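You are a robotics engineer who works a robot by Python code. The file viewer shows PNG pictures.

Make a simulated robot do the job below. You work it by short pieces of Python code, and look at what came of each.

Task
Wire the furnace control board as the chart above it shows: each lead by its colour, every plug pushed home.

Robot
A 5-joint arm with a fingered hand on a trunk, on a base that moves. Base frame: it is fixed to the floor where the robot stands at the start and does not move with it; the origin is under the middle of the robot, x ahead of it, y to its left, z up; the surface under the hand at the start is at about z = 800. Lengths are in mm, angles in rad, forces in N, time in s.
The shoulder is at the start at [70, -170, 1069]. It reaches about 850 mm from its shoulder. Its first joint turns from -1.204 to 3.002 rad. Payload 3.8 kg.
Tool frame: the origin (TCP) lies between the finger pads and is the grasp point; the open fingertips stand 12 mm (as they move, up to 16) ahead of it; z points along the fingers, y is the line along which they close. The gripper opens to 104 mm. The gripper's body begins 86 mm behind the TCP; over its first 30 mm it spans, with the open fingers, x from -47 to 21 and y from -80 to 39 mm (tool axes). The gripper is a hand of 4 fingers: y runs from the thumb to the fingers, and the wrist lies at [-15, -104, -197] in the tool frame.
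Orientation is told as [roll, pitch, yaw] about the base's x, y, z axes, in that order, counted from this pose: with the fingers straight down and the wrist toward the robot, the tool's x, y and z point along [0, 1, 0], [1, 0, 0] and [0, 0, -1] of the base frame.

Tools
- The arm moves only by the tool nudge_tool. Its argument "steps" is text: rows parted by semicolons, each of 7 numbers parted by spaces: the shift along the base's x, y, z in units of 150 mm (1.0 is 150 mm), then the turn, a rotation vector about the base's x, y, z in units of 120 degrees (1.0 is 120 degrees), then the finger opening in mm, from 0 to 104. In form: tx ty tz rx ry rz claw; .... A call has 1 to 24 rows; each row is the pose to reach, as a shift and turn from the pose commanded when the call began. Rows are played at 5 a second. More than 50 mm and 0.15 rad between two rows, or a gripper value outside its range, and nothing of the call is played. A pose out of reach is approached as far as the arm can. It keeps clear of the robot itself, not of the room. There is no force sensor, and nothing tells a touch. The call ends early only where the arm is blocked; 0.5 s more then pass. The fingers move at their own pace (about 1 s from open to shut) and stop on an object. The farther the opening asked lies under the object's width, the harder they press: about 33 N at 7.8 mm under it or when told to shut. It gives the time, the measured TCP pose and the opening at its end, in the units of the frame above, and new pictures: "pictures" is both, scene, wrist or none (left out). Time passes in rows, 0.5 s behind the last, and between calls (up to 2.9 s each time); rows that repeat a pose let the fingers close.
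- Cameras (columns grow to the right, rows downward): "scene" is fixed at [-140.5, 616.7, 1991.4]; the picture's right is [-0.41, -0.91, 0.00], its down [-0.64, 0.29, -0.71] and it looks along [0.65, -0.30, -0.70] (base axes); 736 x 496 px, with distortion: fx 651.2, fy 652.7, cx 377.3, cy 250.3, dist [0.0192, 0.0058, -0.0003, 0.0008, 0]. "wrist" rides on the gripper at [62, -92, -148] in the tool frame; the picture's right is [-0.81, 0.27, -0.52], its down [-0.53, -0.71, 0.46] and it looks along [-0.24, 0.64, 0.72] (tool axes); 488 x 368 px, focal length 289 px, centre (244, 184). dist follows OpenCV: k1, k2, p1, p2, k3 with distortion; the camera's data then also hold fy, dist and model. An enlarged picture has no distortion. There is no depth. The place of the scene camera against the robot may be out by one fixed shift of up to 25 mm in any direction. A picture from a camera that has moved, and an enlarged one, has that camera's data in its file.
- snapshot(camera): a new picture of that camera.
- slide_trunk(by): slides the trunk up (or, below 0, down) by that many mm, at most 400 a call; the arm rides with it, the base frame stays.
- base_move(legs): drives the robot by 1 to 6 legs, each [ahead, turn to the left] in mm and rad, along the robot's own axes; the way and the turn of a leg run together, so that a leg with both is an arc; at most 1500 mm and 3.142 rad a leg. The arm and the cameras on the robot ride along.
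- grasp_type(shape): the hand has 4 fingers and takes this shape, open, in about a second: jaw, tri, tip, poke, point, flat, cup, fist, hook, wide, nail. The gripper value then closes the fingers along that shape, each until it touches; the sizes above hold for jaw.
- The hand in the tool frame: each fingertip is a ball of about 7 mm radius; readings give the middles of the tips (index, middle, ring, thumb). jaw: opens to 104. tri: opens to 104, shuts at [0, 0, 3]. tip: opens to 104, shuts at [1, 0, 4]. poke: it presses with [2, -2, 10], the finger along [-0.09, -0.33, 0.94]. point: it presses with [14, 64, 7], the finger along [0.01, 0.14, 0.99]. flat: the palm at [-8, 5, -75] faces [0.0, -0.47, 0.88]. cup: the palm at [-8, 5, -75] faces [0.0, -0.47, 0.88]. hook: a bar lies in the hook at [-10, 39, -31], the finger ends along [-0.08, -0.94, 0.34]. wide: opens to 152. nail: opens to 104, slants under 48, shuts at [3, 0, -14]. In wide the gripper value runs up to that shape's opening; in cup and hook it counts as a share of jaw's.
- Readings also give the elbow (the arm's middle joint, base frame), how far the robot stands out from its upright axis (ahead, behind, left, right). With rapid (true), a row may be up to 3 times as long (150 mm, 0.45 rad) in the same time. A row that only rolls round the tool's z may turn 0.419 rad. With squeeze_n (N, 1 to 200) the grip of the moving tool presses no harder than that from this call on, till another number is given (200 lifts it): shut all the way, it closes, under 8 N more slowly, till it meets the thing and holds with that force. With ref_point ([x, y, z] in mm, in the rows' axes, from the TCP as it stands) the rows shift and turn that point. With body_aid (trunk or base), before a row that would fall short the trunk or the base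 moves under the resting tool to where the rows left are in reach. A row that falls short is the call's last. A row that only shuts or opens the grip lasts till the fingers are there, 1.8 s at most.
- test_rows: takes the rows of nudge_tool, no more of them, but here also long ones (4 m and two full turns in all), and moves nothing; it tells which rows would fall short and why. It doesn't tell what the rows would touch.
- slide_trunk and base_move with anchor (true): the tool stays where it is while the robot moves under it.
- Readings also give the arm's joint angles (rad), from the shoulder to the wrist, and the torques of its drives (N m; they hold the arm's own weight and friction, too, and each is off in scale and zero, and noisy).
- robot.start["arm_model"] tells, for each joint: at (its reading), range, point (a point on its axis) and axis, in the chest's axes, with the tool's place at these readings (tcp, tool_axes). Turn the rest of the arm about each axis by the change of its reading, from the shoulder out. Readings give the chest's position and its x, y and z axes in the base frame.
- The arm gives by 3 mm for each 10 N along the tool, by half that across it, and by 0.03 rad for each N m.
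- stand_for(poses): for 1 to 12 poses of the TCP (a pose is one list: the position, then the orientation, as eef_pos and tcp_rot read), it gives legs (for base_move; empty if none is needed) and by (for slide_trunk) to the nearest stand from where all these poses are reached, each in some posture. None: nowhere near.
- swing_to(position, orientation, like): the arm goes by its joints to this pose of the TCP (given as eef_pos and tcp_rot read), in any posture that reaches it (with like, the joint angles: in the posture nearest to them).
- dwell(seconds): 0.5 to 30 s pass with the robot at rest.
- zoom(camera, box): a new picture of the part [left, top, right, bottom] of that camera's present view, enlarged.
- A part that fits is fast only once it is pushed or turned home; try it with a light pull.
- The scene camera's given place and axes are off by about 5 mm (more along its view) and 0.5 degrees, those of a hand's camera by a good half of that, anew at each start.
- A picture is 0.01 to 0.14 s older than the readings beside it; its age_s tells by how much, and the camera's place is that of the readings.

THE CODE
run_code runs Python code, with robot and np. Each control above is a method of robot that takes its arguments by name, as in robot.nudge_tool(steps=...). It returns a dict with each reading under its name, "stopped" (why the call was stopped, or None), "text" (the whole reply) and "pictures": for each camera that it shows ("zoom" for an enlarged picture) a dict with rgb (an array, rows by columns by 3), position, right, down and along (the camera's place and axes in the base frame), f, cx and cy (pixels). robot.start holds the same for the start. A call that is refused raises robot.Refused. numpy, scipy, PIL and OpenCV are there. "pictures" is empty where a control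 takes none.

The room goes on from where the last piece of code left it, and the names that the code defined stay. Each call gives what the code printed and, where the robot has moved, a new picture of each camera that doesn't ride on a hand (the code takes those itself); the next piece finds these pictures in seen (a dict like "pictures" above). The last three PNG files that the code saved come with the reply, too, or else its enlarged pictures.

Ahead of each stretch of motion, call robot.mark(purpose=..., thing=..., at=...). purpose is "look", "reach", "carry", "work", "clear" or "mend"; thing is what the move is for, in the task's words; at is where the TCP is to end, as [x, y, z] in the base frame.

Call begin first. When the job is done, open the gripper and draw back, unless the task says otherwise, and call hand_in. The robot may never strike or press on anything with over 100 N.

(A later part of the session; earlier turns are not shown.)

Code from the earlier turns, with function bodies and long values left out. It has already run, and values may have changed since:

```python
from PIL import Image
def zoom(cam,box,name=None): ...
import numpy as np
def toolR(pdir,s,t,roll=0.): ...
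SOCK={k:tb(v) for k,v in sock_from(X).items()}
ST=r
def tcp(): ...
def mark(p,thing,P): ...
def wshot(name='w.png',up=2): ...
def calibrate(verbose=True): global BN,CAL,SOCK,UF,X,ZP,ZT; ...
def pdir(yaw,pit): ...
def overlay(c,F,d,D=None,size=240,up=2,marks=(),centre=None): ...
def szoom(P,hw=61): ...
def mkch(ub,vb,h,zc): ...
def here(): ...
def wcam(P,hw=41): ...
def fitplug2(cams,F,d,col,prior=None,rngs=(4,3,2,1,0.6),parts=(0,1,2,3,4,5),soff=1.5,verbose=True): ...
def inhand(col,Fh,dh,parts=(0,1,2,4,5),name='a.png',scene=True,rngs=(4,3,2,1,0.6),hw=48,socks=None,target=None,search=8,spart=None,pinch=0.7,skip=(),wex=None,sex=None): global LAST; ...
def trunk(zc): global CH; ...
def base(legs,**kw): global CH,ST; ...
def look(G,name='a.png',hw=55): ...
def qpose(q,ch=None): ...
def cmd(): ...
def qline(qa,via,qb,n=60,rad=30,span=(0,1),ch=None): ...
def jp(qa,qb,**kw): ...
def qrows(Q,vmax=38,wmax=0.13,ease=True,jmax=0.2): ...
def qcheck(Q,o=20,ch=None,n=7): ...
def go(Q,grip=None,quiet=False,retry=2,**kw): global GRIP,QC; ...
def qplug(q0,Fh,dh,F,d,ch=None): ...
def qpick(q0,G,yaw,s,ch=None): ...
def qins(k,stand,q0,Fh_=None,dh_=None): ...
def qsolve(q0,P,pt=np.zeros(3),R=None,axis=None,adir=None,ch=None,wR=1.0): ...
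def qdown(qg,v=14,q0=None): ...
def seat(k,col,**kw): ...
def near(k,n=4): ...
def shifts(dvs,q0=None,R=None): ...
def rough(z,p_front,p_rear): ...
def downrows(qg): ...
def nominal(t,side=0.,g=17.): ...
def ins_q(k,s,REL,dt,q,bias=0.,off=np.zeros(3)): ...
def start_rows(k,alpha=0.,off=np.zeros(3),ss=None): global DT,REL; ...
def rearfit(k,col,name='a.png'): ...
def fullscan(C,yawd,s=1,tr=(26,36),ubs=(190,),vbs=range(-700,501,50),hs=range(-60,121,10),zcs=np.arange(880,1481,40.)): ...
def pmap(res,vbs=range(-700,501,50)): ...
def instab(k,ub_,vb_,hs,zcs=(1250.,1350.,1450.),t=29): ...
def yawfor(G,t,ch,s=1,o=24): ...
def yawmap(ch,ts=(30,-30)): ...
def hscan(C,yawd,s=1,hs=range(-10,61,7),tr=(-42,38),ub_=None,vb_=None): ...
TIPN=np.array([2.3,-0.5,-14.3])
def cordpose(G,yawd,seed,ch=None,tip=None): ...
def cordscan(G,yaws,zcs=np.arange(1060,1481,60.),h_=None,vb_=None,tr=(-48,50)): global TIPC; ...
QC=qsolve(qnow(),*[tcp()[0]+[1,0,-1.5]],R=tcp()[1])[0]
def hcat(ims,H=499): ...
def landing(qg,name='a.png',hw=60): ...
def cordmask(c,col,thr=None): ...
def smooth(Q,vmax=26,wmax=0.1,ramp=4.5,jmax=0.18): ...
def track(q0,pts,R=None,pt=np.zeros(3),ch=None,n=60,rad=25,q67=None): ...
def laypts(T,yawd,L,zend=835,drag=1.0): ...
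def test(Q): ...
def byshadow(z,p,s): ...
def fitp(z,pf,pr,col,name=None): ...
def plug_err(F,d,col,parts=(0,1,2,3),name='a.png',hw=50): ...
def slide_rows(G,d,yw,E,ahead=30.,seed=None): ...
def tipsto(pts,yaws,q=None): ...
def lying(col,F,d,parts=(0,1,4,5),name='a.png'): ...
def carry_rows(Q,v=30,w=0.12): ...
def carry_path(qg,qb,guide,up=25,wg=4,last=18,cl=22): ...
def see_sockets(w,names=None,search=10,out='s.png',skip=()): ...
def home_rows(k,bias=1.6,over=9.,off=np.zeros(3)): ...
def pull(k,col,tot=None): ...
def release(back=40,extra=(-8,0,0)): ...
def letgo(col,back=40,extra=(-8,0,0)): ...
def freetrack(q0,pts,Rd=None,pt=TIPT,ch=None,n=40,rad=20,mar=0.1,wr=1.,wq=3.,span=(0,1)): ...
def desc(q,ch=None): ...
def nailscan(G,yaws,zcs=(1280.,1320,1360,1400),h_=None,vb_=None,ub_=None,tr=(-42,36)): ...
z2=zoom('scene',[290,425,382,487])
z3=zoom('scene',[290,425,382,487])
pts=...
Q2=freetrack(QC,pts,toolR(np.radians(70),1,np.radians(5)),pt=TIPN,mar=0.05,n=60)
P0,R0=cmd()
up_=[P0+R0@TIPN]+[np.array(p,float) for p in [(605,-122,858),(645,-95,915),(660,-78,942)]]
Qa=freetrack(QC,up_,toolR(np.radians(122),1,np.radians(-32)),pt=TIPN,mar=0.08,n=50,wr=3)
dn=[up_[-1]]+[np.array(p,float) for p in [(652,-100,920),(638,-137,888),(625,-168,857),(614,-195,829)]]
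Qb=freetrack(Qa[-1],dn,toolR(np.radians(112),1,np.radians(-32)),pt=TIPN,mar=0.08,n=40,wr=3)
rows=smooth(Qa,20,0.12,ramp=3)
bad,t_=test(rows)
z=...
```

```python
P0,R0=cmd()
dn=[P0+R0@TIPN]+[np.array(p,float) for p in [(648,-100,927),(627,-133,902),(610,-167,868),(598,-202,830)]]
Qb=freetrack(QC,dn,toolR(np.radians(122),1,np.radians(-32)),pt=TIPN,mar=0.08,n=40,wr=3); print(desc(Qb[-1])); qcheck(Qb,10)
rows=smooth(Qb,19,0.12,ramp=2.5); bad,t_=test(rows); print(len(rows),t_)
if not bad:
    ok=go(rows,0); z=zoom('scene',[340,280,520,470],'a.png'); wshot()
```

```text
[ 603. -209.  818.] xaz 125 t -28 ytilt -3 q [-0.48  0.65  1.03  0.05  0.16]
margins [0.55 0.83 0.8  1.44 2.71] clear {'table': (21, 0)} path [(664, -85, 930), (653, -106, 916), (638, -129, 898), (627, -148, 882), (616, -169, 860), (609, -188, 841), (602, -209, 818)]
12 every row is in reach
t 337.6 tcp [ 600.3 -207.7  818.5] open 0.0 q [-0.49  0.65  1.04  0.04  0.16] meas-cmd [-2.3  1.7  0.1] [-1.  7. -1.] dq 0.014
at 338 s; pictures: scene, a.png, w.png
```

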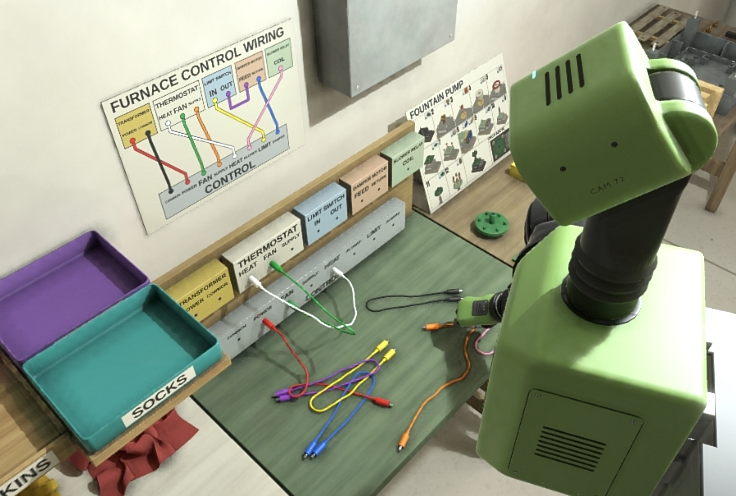

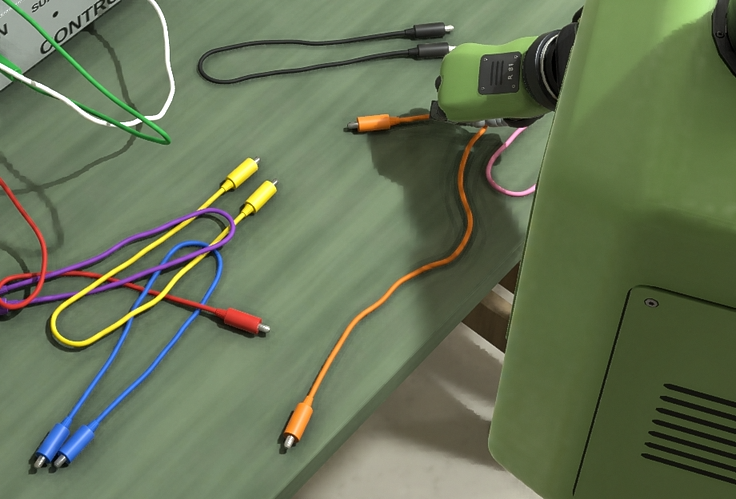

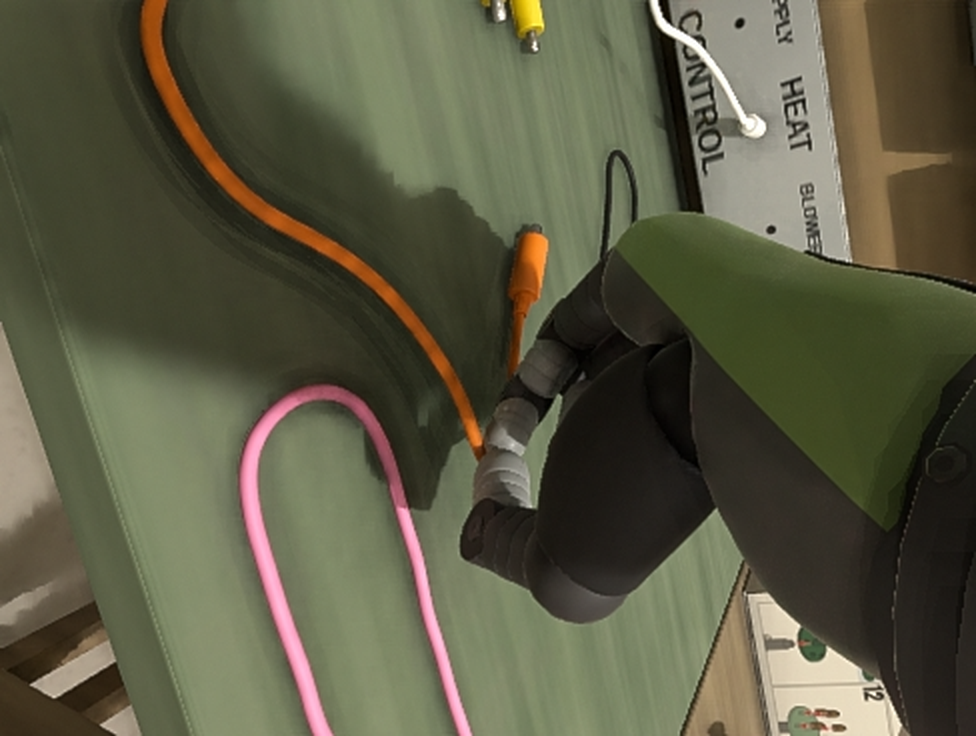

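```python
rows=[QC]+shifts([[0,0,3],[2,2,15],[5,5,35]])
mark('clear','orange lead',qpose(rows[-1])[0])
ok=go(rows,[26,26,24,24]); z=zoom('scene',[400,295,492,357],'a.png')
```

```text
t 339.5 tcp [ 605.5 -203.4  854.6] open 23.7 q [-0.6   0.75  1.25 -0.09  0.28] meas-cmd [-2.1  1.1  1.2] [ 0.  3. -6.] dq 0.013
at 339 s; pictures: scene, a.png
```

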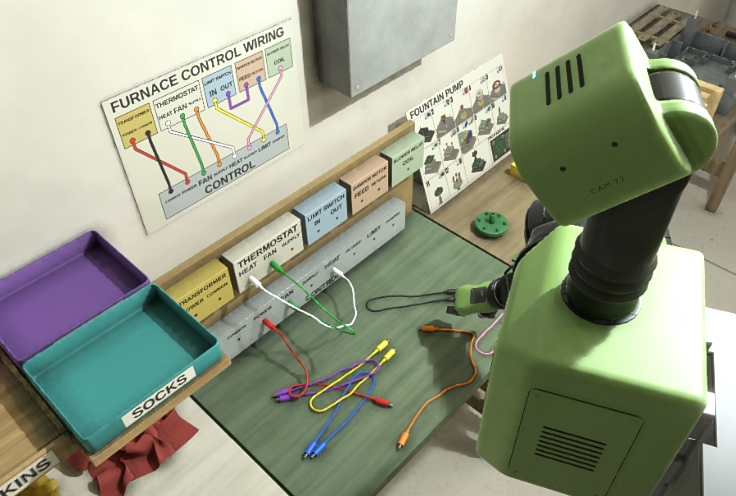

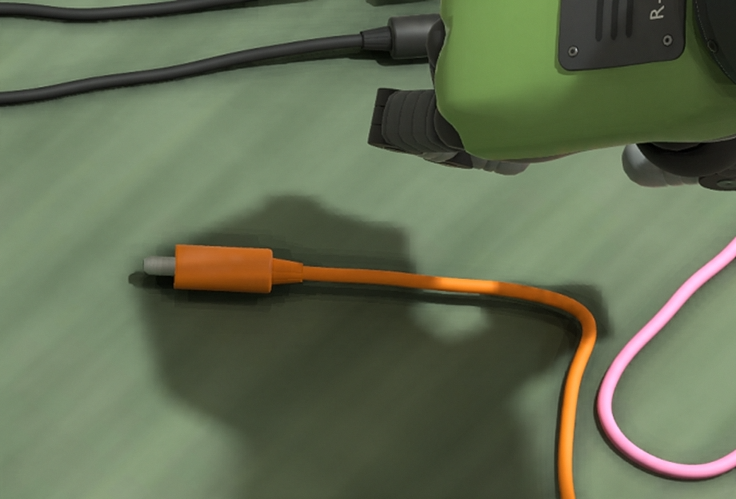

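```python
F,d,im=fitp(z,(176,266),(271,269),'orange','a.png'); yaw=np.arctan2(d[1],d[0]); G=np.r_[(F-17*d)[:2],806.]; print(G)
y=np.degrees(yaw); nailscan(G,(round(y),round(y+6),round(y+12)),zcs=(1360,1400,1440,1484),tr=(-30,40))
for hd in (18,14): print(hd); nailscan(G,(round(y),round(y+6)),zcs=(1320,1360,1400),h_=hd,tr=(-30,40))
```

```text
F [ 689.806 -126.527  807.75 ] yaw,pitch [40.2  0.5] [] sd [0.15 0.13 0.17] [0.5 0.5] n [54] rms 0.88
[ 676.816 -137.492  806.   ]
  yaw40: z1360/t-6a/m0.8/[-0.3  0.7  1.5 -1.2  1.5] z1360/t11a/m0.7/[-0.5  0.8  1.6 -0.9  1.8]
  yaw46: z1360/t-7a/m0.8/[-0.3  0.7  1.5 -1.2  1.4] z1360/t14a/m0.6/[-0.5  0.8  1.6 -0.7  1.8]
  yaw52: z1360/t-9a/m0.8/[-0.3  0.7  1.6 -1.1  1.3] z1360/t18a/m0.6/[-0.5  0.8  1.5 -0.6  1.8] z1400/t6a/m0.8/[-0.4  0.7  1.4 -0.7  1.5] z1400/t13a/m0.7/[-0.4  0.7  1.4 -0.6  1.6] z1484/t28a/m0.3/[-0.1  0.5  0.6  0.1  1.5]
18
  yaw40: z1320/t-3a/m0.7/[-0.2  0.7  1.7 -1.3  1.4] z1320/t22a/m0.7/[-0.4  0.8  1.7 -0.8  1.8]
  yaw46: z1320/t-6a/m0.7/[-0.2  0.7  1.7 -1.3  1.3] z1320/t27a/m0.7/[-0.5  0.8  1.6 -0.6  1.9] z1360/t4a/m0.8/[-0.3  0.6  1.5 -1.   1.4] z1360/t25a/m0.7/[-0.4  0.7  1.5 -0.5  1.7]
14
  yaw40: z1320/t5a/m0.8/[-0.2  0.6  1.7 -1.2  1.4] z1320/t27a/m0.8/[-0.4  0.7  1.7 -0.7  1.7]
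  yaw46: z1320/t-0a/m0.8/[-0.2  0.6  1.7 -1.2  1.2] z1320/t37a/m0.7/[-0.4  0.7  1.6 -0.4  1.8] z1360/t8a/m0.8/[-0.2  0.6  1.5 -0.9  1.3] z1400/t17a/m0.7/[-0.2  0.5  1.3 -0.6  1.4]
at 339 s; pictures: a.png
```

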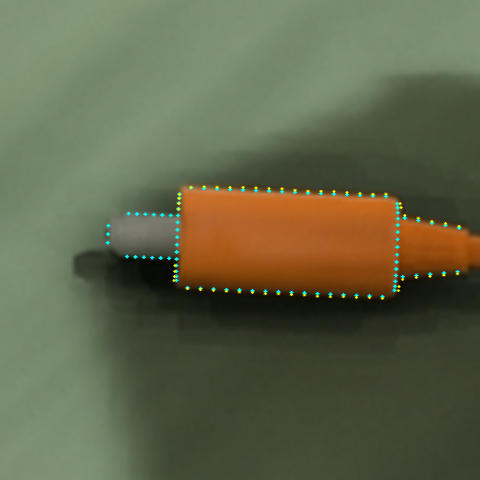

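```python
ub,vb,h,zc=here(); h2=np.radians(14); ch2=mkch(ub,vb,h2,1320)
yw=yaw+np.radians(4); qg,t=qpick(np.array([-0.4,0.7,1.6,-0.45,1.8]),G,yw,1,ch=ch2); Pg,Rg=qpose(qg,ch2); qh=qsolve(qg,Pg+[0,0,34],R=Rg,ch=ch2)[0]; print(t,desc(qg,ch2),desc(qh,ch2))
Q=jp(QC,qh,o=24); qcheck(Q,24); rows=qrows(Q,34,0.135); bad,t_=test(rows); print(len(rows),t_)
if not bad:
    mark('reach','orange plug',Pg)
    ok=go(rows,24); base([[0,h2-h]]); trunk(1320)
    qg,t=qpick(qg,G,yw,1); print(t); landing(qg); E=plug_err(F,d,'orange',name='b.png')
```

```text
33.68067148427925 [ 681. -134.  793.] xaz 44 t 34 ytilt 0 q [-0.42  0.74  1.6  -0.49  1.8 ] [ 681. -134.  827.] xaz 44 t 34 ytilt 0 q [-0.49  0.84  1.73 -0.57  1.92]
margins [0.54 0.92 0.79 1.44 1.08] clear {'table': (56, 0)} path [(607, -204, 853), (628, -177, 875), (649, -148, 898), (670, -121, 921), (691, -92, 944), (712, -65, 967), (733, -36, 991)]
14 every row is in reach
t 342.8 tcp [729.2 -35.8 991.8] open 24.8 q [-0.49  0.84  1.74 -0.57  1.92] meas-cmd [-4.2  1.2  0.3] [4. 5. 2.] dq 0.01
t 344.0 stopped: None | tcp [ 679.239 -130.554  991.   ] open 24.8 | q [-0.494  0.845  1.731 -0.565  1.922] | chest [ 182.011  198.24  1484.8  ] h 14.11
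t 346.6 stopped: None | tcp [ 677.755 -130.481  827.2  ] open 24.8 | q [-0.494  0.846  1.733 -0.567  1.923] | chest [ 182.011  198.24  1320.   ] h 14.11
33.32820238221122
[[ 686.6 -151.   805. ]
 [ 657.9 -123.3  806.2]]
F [ 689.563 -127.461  807.632] yaw,pitch [38.4 -0. ] [] sd [0.11 0.12 0.17] [0.5 0.6] n [25] rms 0.77
reading error [ 0.5  0.6 -0. ] true-cmd [-4.5  1.6  0.7]
at 347 s; pictures: scene, a.png, b.png
```

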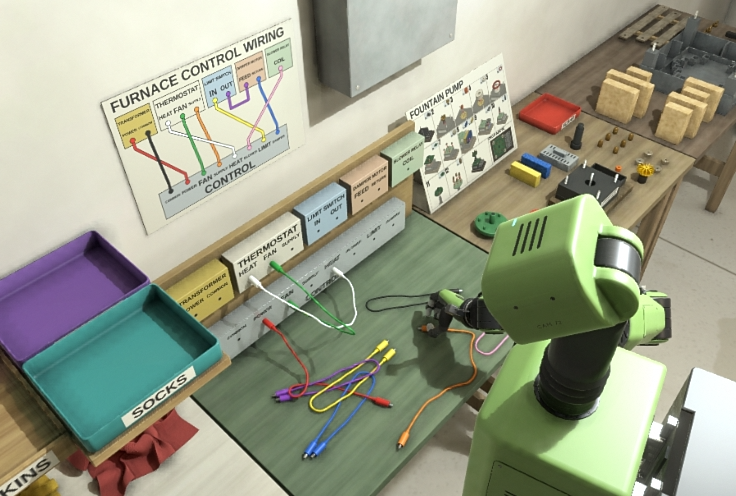

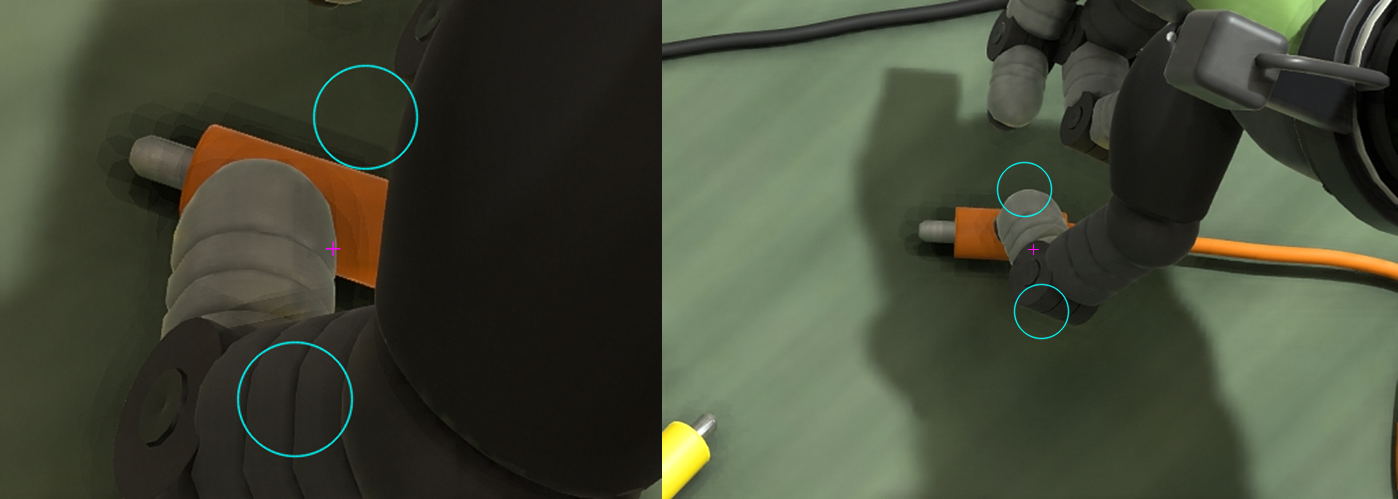

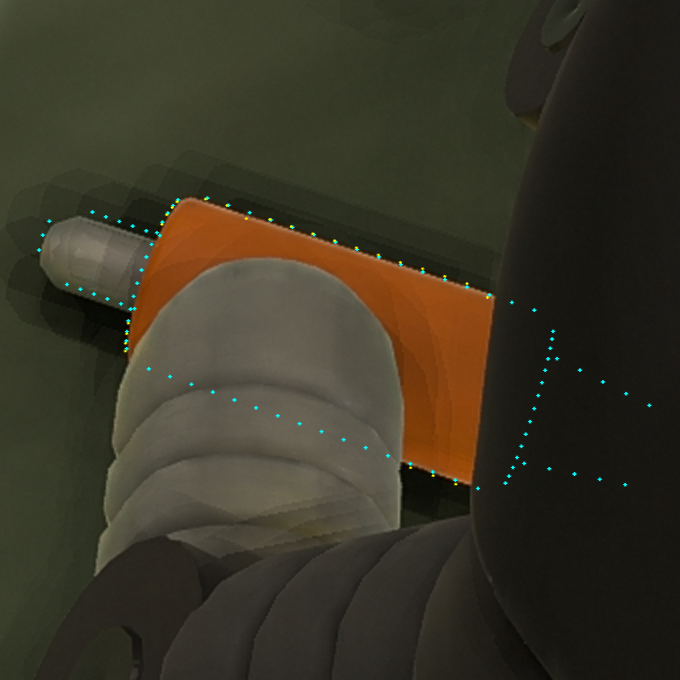

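```python
def pickdown(G,yw,E,seed=None,dzs=(20,10,4),depth=-0.8):
    q,t=qpick(QC if seed is None else seed,G-np.array([E[0],E[1],0])+[0,0,depth],yw,1); P,R=qpose(q)
    print('pick t',round(t,1)); return [qsolve(q,P+[0,0,dz],R=R)[0] for dz in dzs]+[q],t
down,t=pickdown(G,yaw+np.radians(4.5),[-3.5,1.3]); qg=down[-1]; Pg=qpose(qg)[0]
Fh,dh=nominal(t-5,2,16.5)
qb=qins('cSUPPLY',22,np.array([0.55,0.33,1.05,-1.2,1.98])); Pb=qpose(qb)[0]
q1=shifts([[0,0,25]],qg)[0]
Q=np.vstack([qline(qg,[],q1,n=10),jp(q1,qb,guide=[[730,-100,890],[800,-45,905],[880,-25,895]],wg=8,o=13,cl=15)]); qcheck(Q,13,n=10)
rows=carry_rows(Q,28); print(len(rows))
ok=go(down+[qg]*3,[24]*4+[0]*3,squeeze_n=5); look(G,hw=55)
```

```text
pick t 35.3
margins [0.68 0.5  0.64 0.74 1.  ] clear {'table': (-2, 0), 'strip': (30, 0), 'dev': (40, 12), 'back': (72, 0)} path [(685, -134, 792), (692, -129, 829), (710, -114, 857), (732, -98, 881), (758, -77, 895), (786, -57, 900), (818, -42, 901), (853, -31, 897), (883, -19, 882), (901, -6, 853)]
15
t 348.9 tcp [ 683.8 -134.5  795. ] open 7.7 q [-0.42  0.75  1.58 -0.45  1.81] meas-cmd [-1.4  0.2  2.8] [-13.   6.   5.] dq 0.016
at 349 s; pictures: scene, a.png
```

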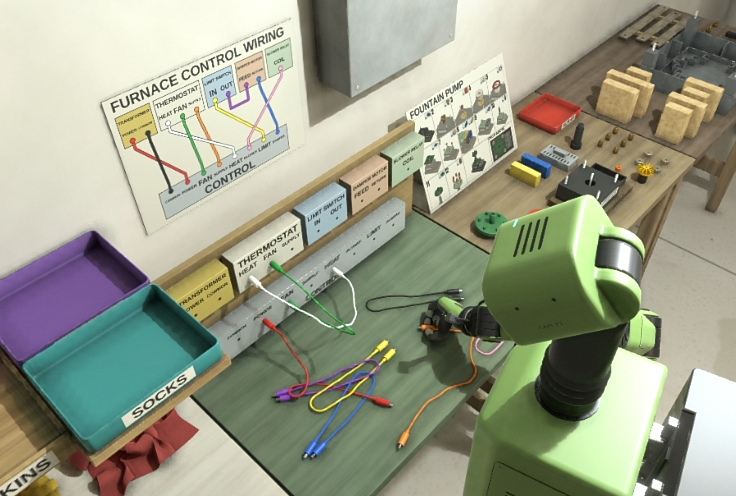

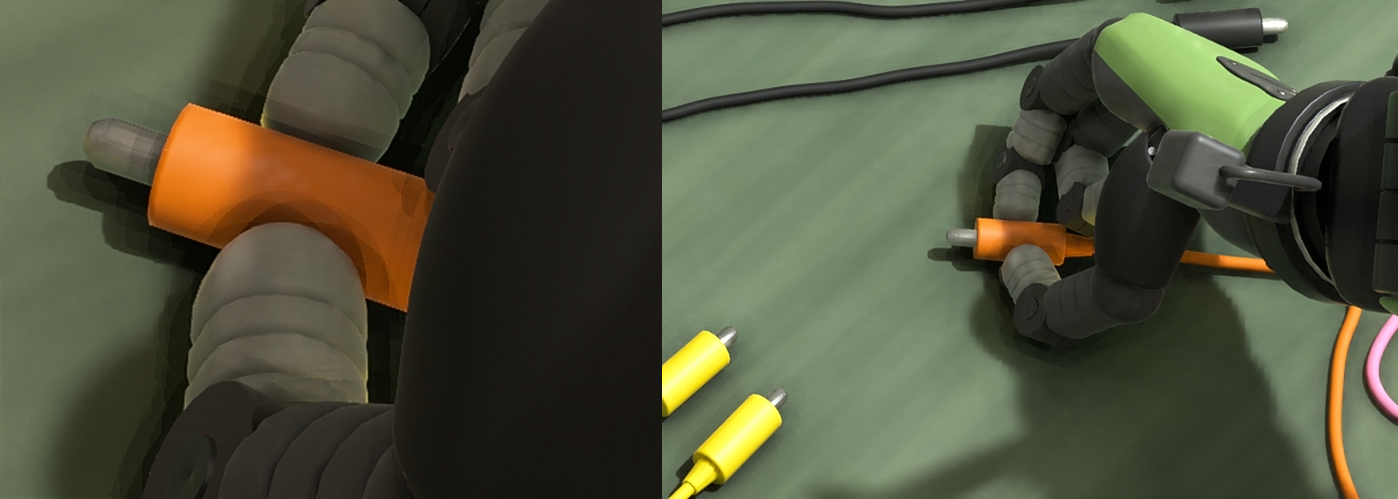

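```python
mark('carry','orange plug to CONTROL SUPPLY',Pb)
ok=go(rows,0,squeeze_n=10)
def measure(k,col,Fh,dh,**kw):
    socks=[k]+[x for x in near(k,5) if x!=k][:3]
    a,b=inhand(col,Fh,dh,socks=socks,target=k,rngs=(5,4,3,2,1,0.6),**kw); return a,b
Fh1,dh1=measure('cSUPPLY','orange',Fh,dh)
```

```text
t 353.0 tcp [897.8  -7.2 852.5] open 5.8 q [ 0.52  0.32  1.09 -1.22  1.96] meas-cmd [-3.7 -0.5 -1.3] [-1.  1. -2.] dq 0.018
cSUPPLY off mm [ 1.9  -1.13] score 0.87 dist 181
cBLOWER off mm [ 1.99 -0.77] score 0.78 dist 215
pose fix [1.35 1.57 0.28] [-0.4  0.1  1.4] rms 0.68 ['cSUPPLY', 'cBLOWER']
F [908.62  -9.54 866.63] yaw,pitch [3.6 3.2] scene off [-0.1  0.4] sd [0.11 0.05 0.44] [0.1 0.5] n [44, 23] rms 0.64
in hand [15.4  -2.26 -7.42] t 28.9 side -2.4 grip at -14.9 axis-tips [ 0.3  0.6 -0.5]
pin tip - socket [-17.55   0.93   2.41]  front face - socket [-26.42   0.36   1.91]
at 353 s; pictures: scene, s.png, a.png
```

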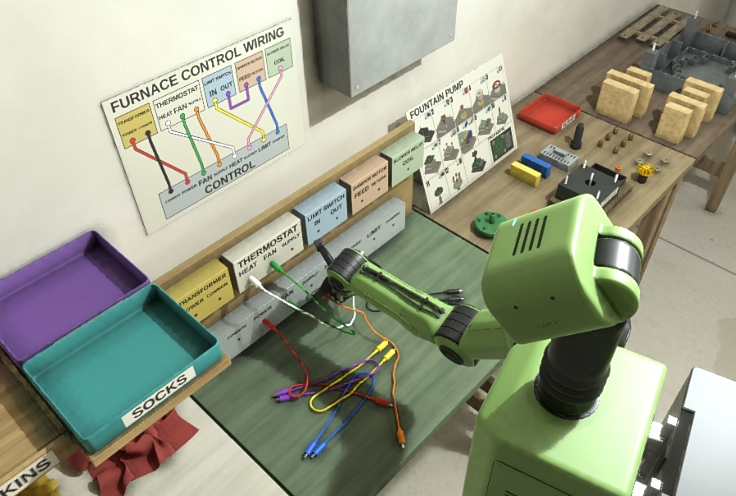

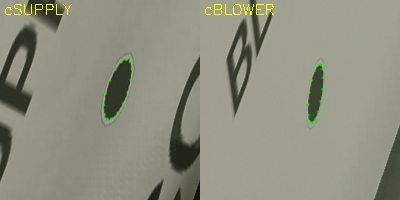

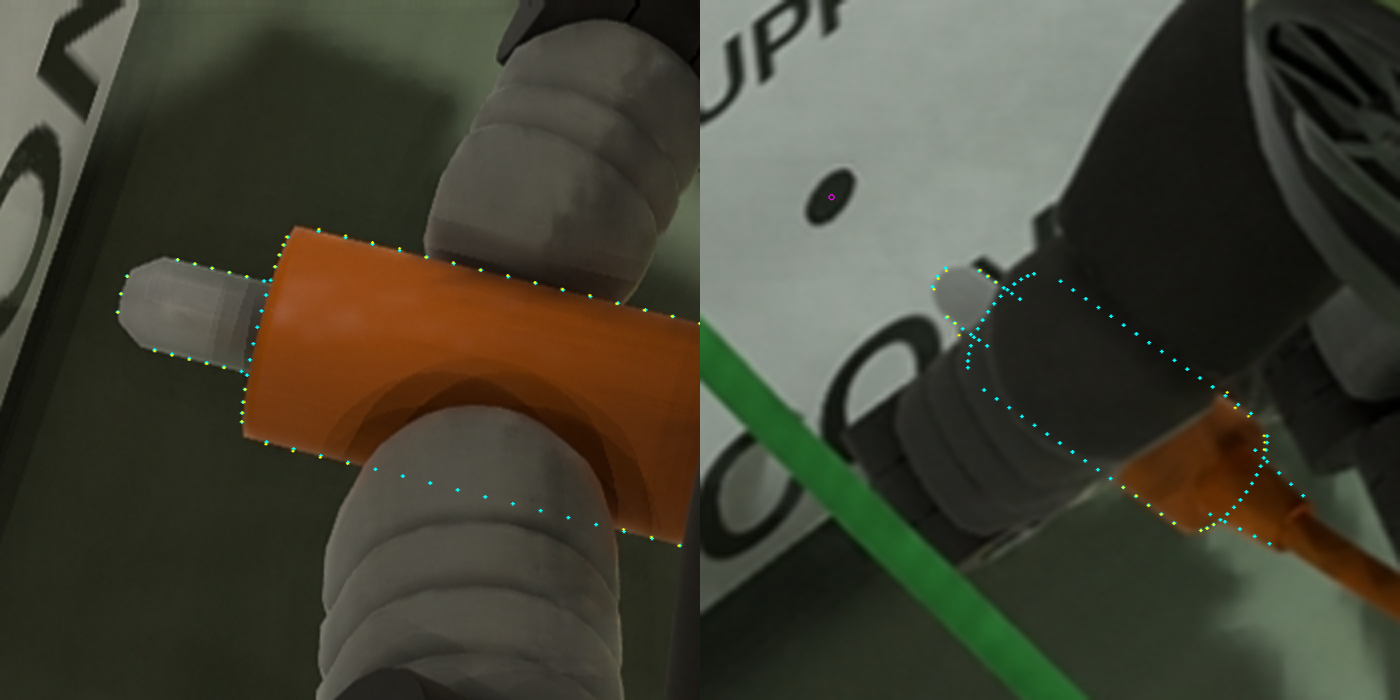

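```python
def insert(k,col,label,alpha=0.3,bias=1.6,over=9.,off=np.zeros(3),tmax=1.35):
    s0=(SOCK[k]-LAST['F'])@BN
    rows=start_rows(k,alpha,off=off,ss=[x for x in (30,22,17,13.5,11) if x<s0-2]+[8.8,6.5,4.6])
    mark('work',f'push {col} plug home in {label}',qpose(rows[-1])[0]+BN*4.6)
    if not go(rows,0,squeeze_n=14): return False
    tq=ST['joint torques'][5]; print('torque at start',tq); look(SOCK[k]-BN*8,hw=45,name='c.png')
    if tq>tmax: print('LOAD at start'); return False
    q=QC; rows=[]
    for s in (3.6,2,0,-2.5,-5,-7.2,-over): q=ins_q(k,s,REL,DT,q,bias,off); rows.append(q)
    ok=go(rows,0,squeeze_n=33); print('torque',ST['joint torques'][5])
    look(SOCK[k]-BN*8,hw=45,name='b.png'); return rearfit(k,col)[0]
g=insert('cSUPPLY','orange','CONTROL SUPPLY',alpha=0.4,bias=1.2)
```

```text
at flush {'table': (48, 2), 'strip': (5, 1), 'dev': (7, 12), 'back': (47, 1), 'wall': (69, 1)} margin 0.49
t 355.1 tcp [918.5  -7.2 851.7] open 5.8 q [ 0.64  0.31  0.88 -1.17  1.96] meas-cmd [-4.4 -0.8 -0.6] [-2.  3. -0.] dq 0.022
torque at start 1.0
t 356.7 tcp [923.1  -7.4 851.2] open 4.1 q [ 0.69  0.31  0.79 -1.13  1.95] meas-cmd [-13.4  -1.   -2.5] [-5.  9. -4.] dq 0.055
torque 4.12
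cSUPPLY front face - socket [-5.93 -0.01 -0.02] n 16
at 357 s; pictures: scene, c.png, b.png, a.png
```

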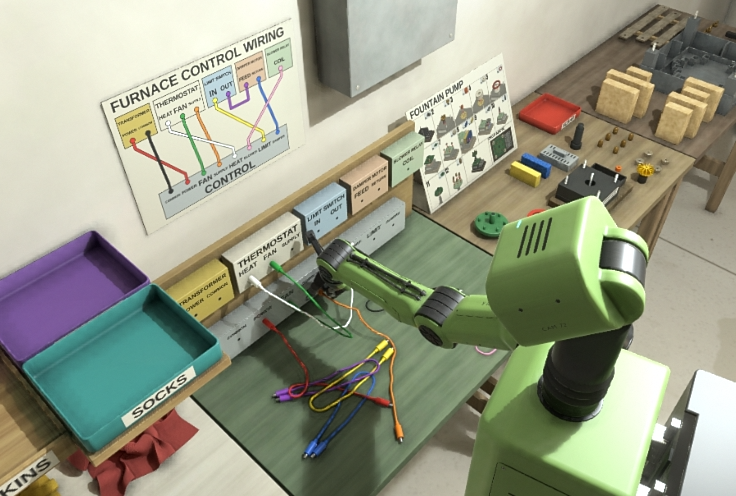

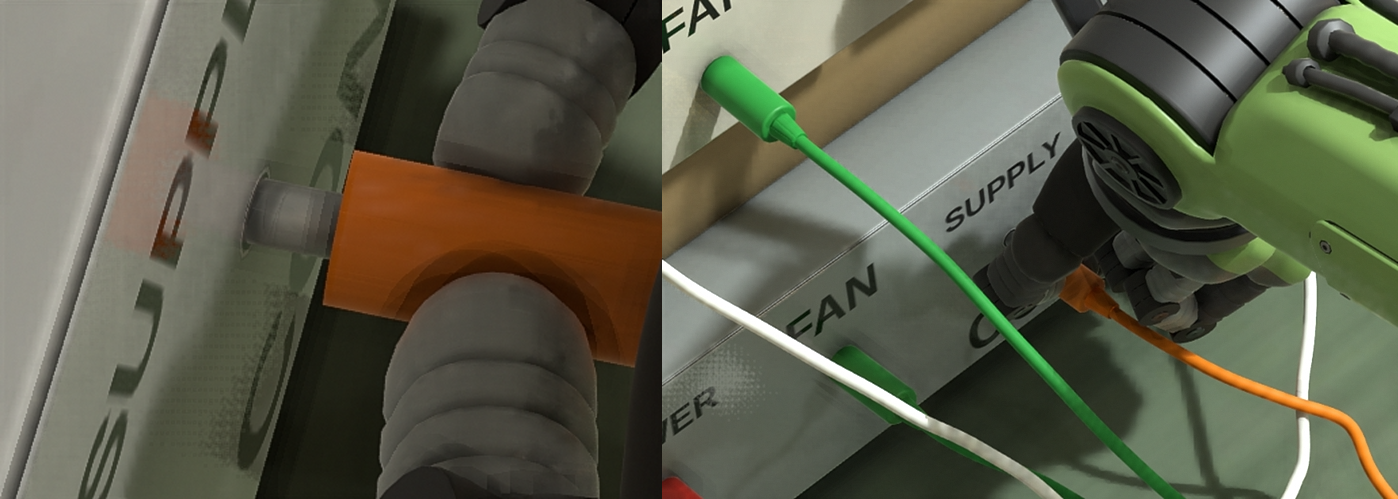

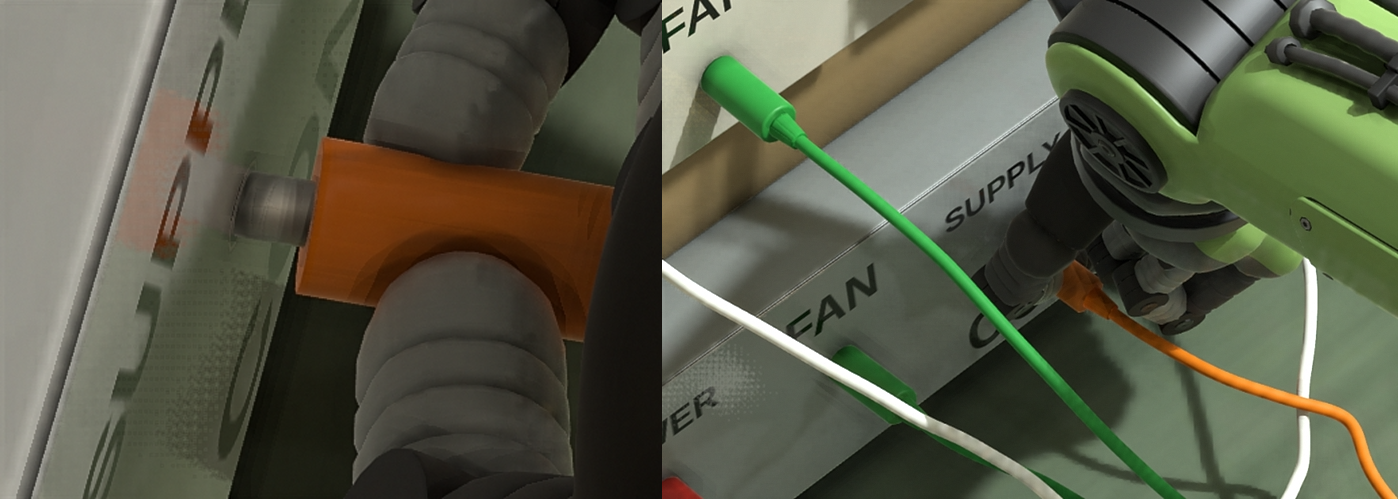

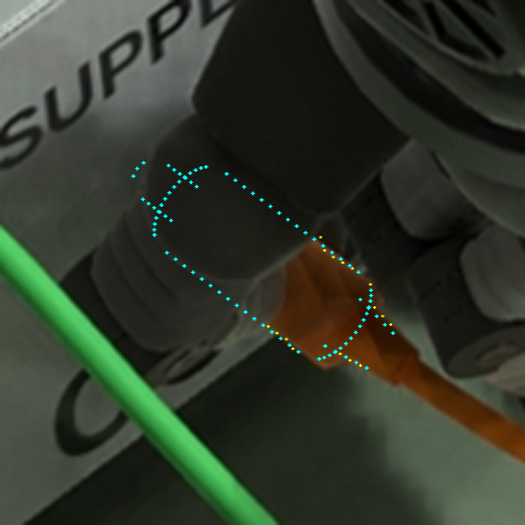

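```python
P,R=tcp(); d0=pdir(np.radians(7),np.radians(9)); F0=SOCK['cSUPPLY']-d0*6.3
Fh2,dh2=inhand('orange',R.T@(F0-P),R.T@d0,socks=['cBLOWER','cLIMIT'],target='cSUPPLY',parts=(0,1,2,4),rngs=(3,2,1,0.6),spart=(0,2,3)); print(ST['fingertips'])
```

```text
cBLOWER off mm [ 0.62 -1.88] score 0.56 dist 203
pose fix [ 0.21  1.19 -1.03] [1.2 0.1 0.4] rms 0.59 ['cBLOWER']
F [929.4  -11.34 864.48] yaw,pitch [5.4 6.8] scene off [-1.06  1.45] sd [0.13 0.07 0.83] [0.2 1. ] n [39, 26] rms 0.78
in hand [ 12.55  -2.39 -10.23] t 25.5 side -8.7 grip at -12.6 axis-tips [ 0.6  1.1 -0.8]
pin tip - socket [ 3.16 -0.61  0.8 ]  front face - socket [-5.64 -1.44 -0.25]
[[3.5, 8.2, -13.2], [-7.4, -2.4, -58.5], [-25.2, -5.4, -65.5], [-2.0, -11.4, -16.4]]
at 357 s; pictures: s.png, a.png
```

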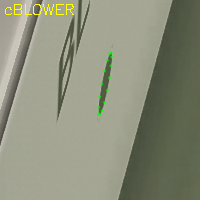

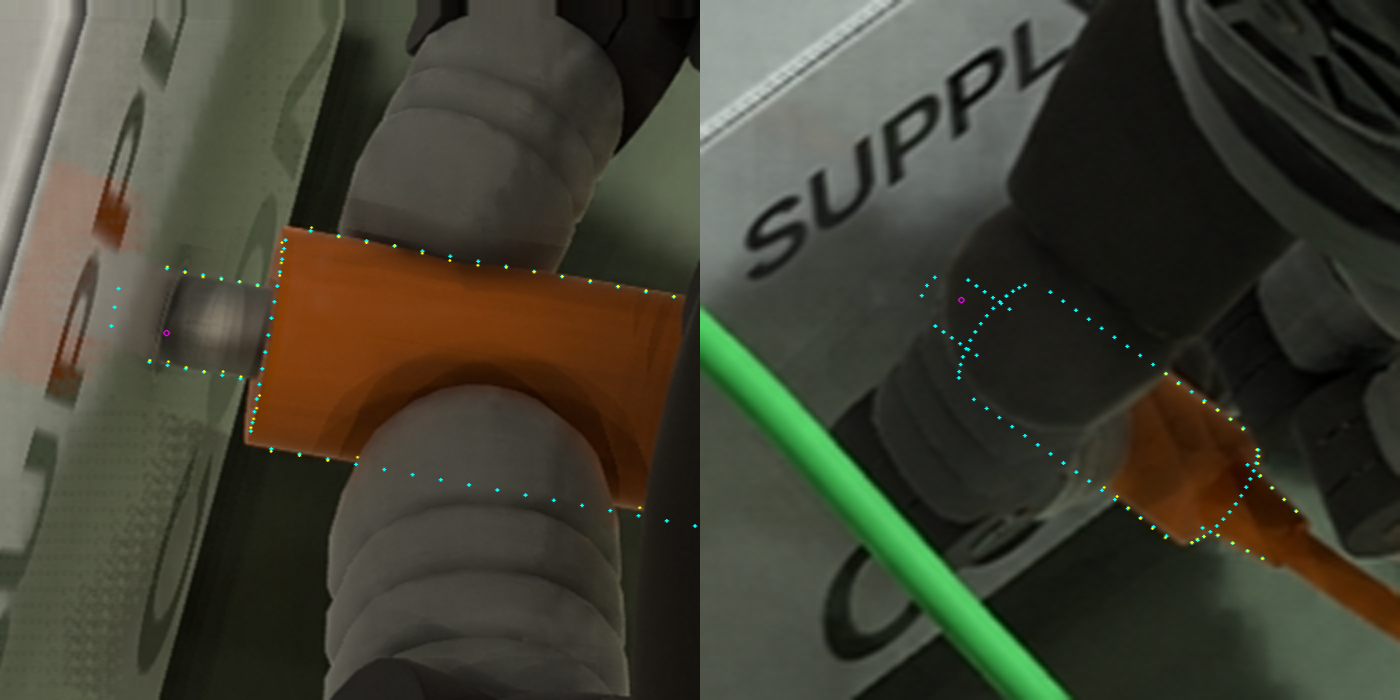

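```python
mark('mend','orange plug, levelled in CONTROL SUPPLY',cmd()[0]-BN*9)
ok=go(shifts([[-4,0.3,0.3],[-7.5,0.7,0.8],[-9.5,1.2,1.3]]),0); print(ST['joint torques'][5],ST['fingertips'])
P,R=tcp(); d0=pdir(np.radians(1),np.radians(3)); F0=SOCK['cSUPPLY']-d0*6.3
Fh2,dh2=inhand('orange',R.T@(F0-P),R.T@d0,socks=['cBLOWER','cLIMIT'],target='cSUPPLY',parts=(0,1,2,4),rngs=(3,2,1,0.6),spart=(0,2,3))
```

```text
t 357.6 tcp [921.5  -6.  851.7] open 3.4 q [ 0.66  0.31  0.86 -1.17  1.96] meas-cmd [-5.6 -0.7 -3.3] [-3.  3. -2.] dq 0.025
1.54 [[3.5, 8.2, -13.2], [-7.4, -2.4, -58.5], [-25.2, -5.4, -65.5], [-1.1, -11.8, -16.0]]
cBLOWER off mm [ 1.06 -1.02] score 0.56 dist 204
pose fix [ 0.7   0.77 -0.56] [0.7 0.2 1. ] rms 0.45 ['cBLOWER']
F [929.29 -11.13 866.36] yaw,pitch [3.3 5. ] scene off [-0.79  2.1 ] sd [0.13 0.06 0.75] [0.2 1.1] n [40, 23] rms 0.77
in hand [ 14.12  -2.03 -10.69] t 26.4 side -5.9 grip at -13.3 axis-tips [ 1.1  1.1 -1.9]
pin tip - socket [ 3.1  -0.71  2.41]  front face - socket [-5.75 -1.23  1.64]
at 358 s; pictures: scene, s.png, a.png
```

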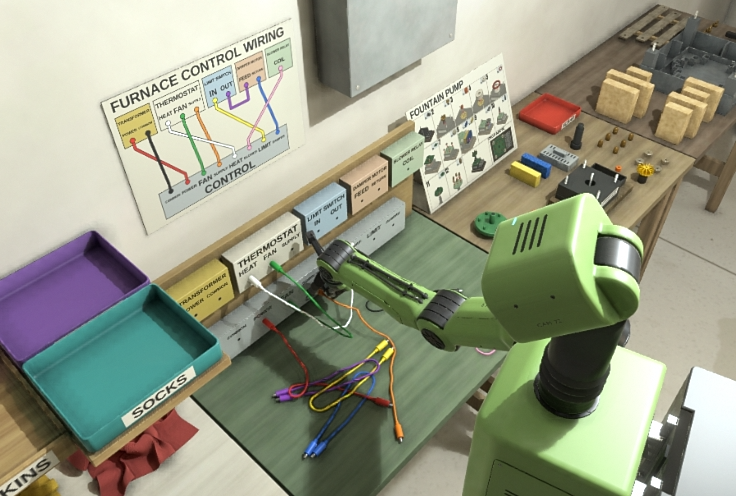

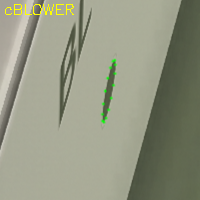

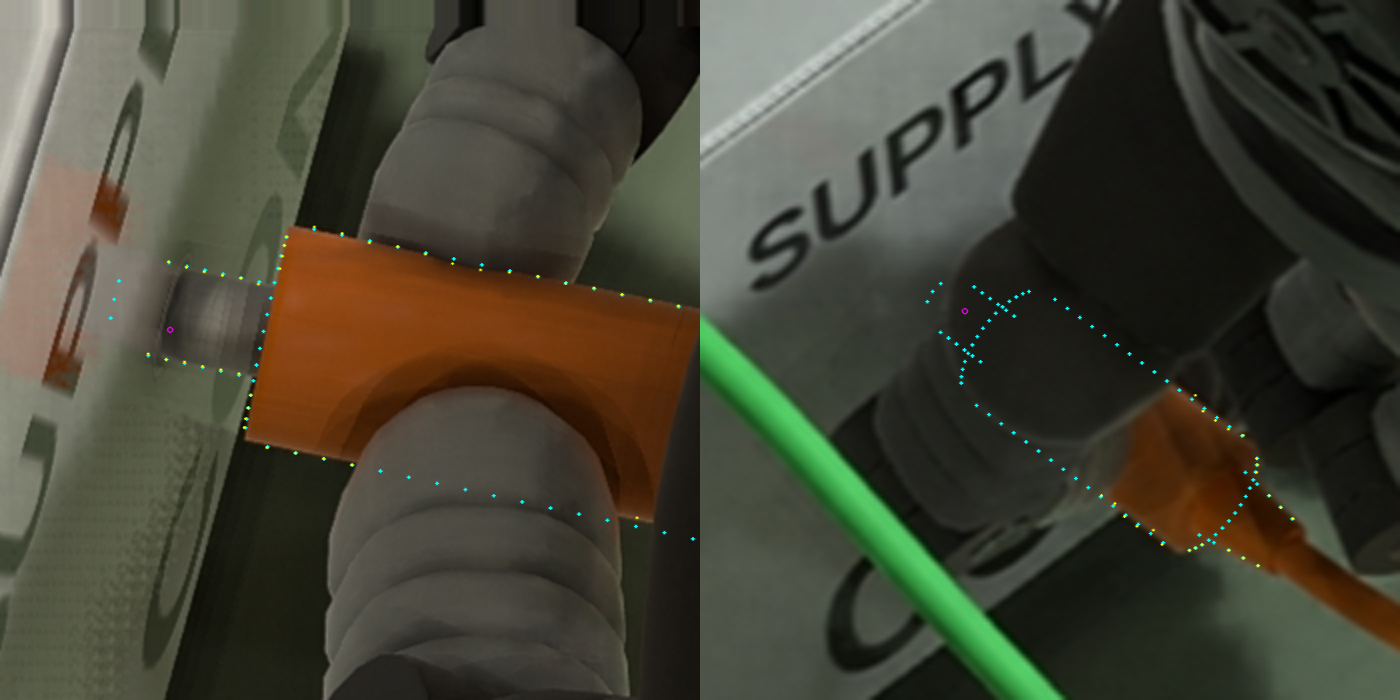

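```python
def holefit(k,col,gap=6.,pit=3.,name='a.png'):
    """plug whose pin is in the mouth of socket k: gap, yaw, pitch"""
    S=SOCK[k]; d0=pdir(np.radians(1),np.radians(pit)); F0=S-d0*gap
    c=wcam(F0-7*d0,48); cs=szoom(F0-7*d0); c['kind']='s'; cs['kind']='w'; cs['parts']=(0,2,3); c['parts']=(0,1,2,4)
    def prior(F,d):
        X=F+d*((S-F)@BN/(d@BN))-S; return X[1:]/0.35
    F,d=fitplug2([c,cs],F0,d0,col,prior,rngs=(3,2,1,0.6),soff=1.5,verbose=False)
    Image.fromarray(np.hstack([overlay(c,c['F'],d,size=350,centre=F-5*d),overlay(cs,F,d,size=175,up=4,marks=[S],centre=F-5*d)])).save(name)
    yw,pt=np.degrees(np.arctan2(d[1],d[0])-np.arctan2(BN[1],BN[0])),np.degrees(np.arcsin(d[2]))
    print('gap %.1f yaw %.1f pitch %.1f'%((S-F)@BN,yw,pt),'wrist shift',(c['F']-F).round(1),'n',len(c['e']),len(cs['e'])); return (S-F)@BN,yw,pt
holefit('cSUPPLY','orange',5.8,6)
ok=go(shifts([[-1,0.5,1.6],[-1.5,1,3.2]]),0); print(ST['joint torques'][5],ST['fingertips'])
holefit('cSUPPLY','orange',5.5,2)
```

```text
gap 5.5 yaw 3.2 pitch 6.1 wrist shift [-0.5 -1.9  0.3] n 40 23
t 358.3 tcp [921.3  -4.2 853. ] open 2.8 q [ 0.65  0.31  0.88 -1.18  1.96] meas-cmd [-4.2  0.1 -5.2] [-2.  7.  1.] dq 0.015
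1.42 [[4.1, 8.7, -12.0], [-7.4, -2.4, -58.5], [-25.2, -5.4, -65.5], [0.0, -10.8, -15.0]]
gap 5.5 yaw 0.2 pitch 1.4 wrist shift [-1.1 -0.8  0. ] n 39 25
at 358 s; pictures: scene, a.png
```

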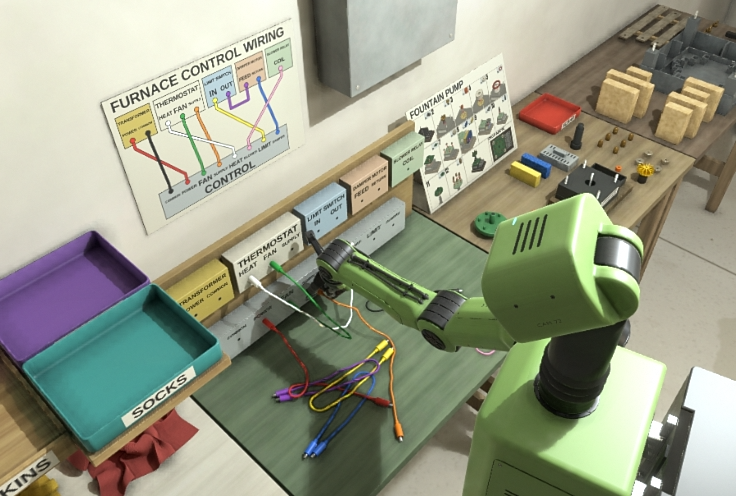

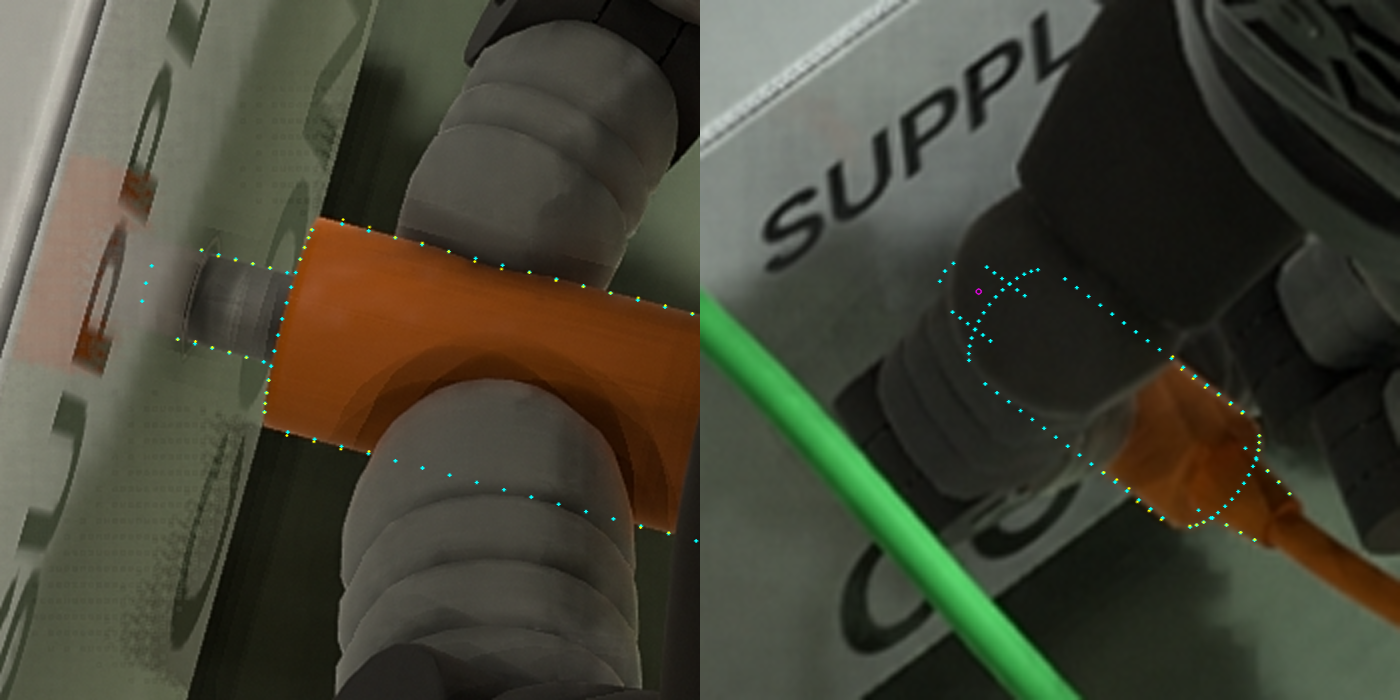

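```python
mark('work','push orange plug home in CONTROL SUPPLY',cmd()[0]+BN*6)
ok=go(shifts([[2,0,0],[4.5,0,-0.3],[7,0,-0.6],[9.5,0,-1],[12,0,-1.3]]),0); print(ST['joint torques'][5],ST['fingertips'])
look(SOCK['cSUPPLY']-BN*8,hw=45,name='b.png'); g=rearfit('cSUPPLY','orange')[0]
```

```text
t 359.7 tcp [924.1  -6.2 852.4] open 2.9 q [ 0.7   0.31  0.8  -1.14  1.95] meas-cmd [-13.5  -1.9  -4.5] [-3. 12. -7.] dq 0.048
3.88 [[3.5, 9.0, -12.5], [-7.4, -2.4, -58.5], [-25.2, -5.4, -65.5], [-1.7, -10.6, -15.9]]
cSUPPLY front face - socket [-5.04  0.24 -0.16] n 25
at 360 s; pictures: scene, b.png, a.png
```

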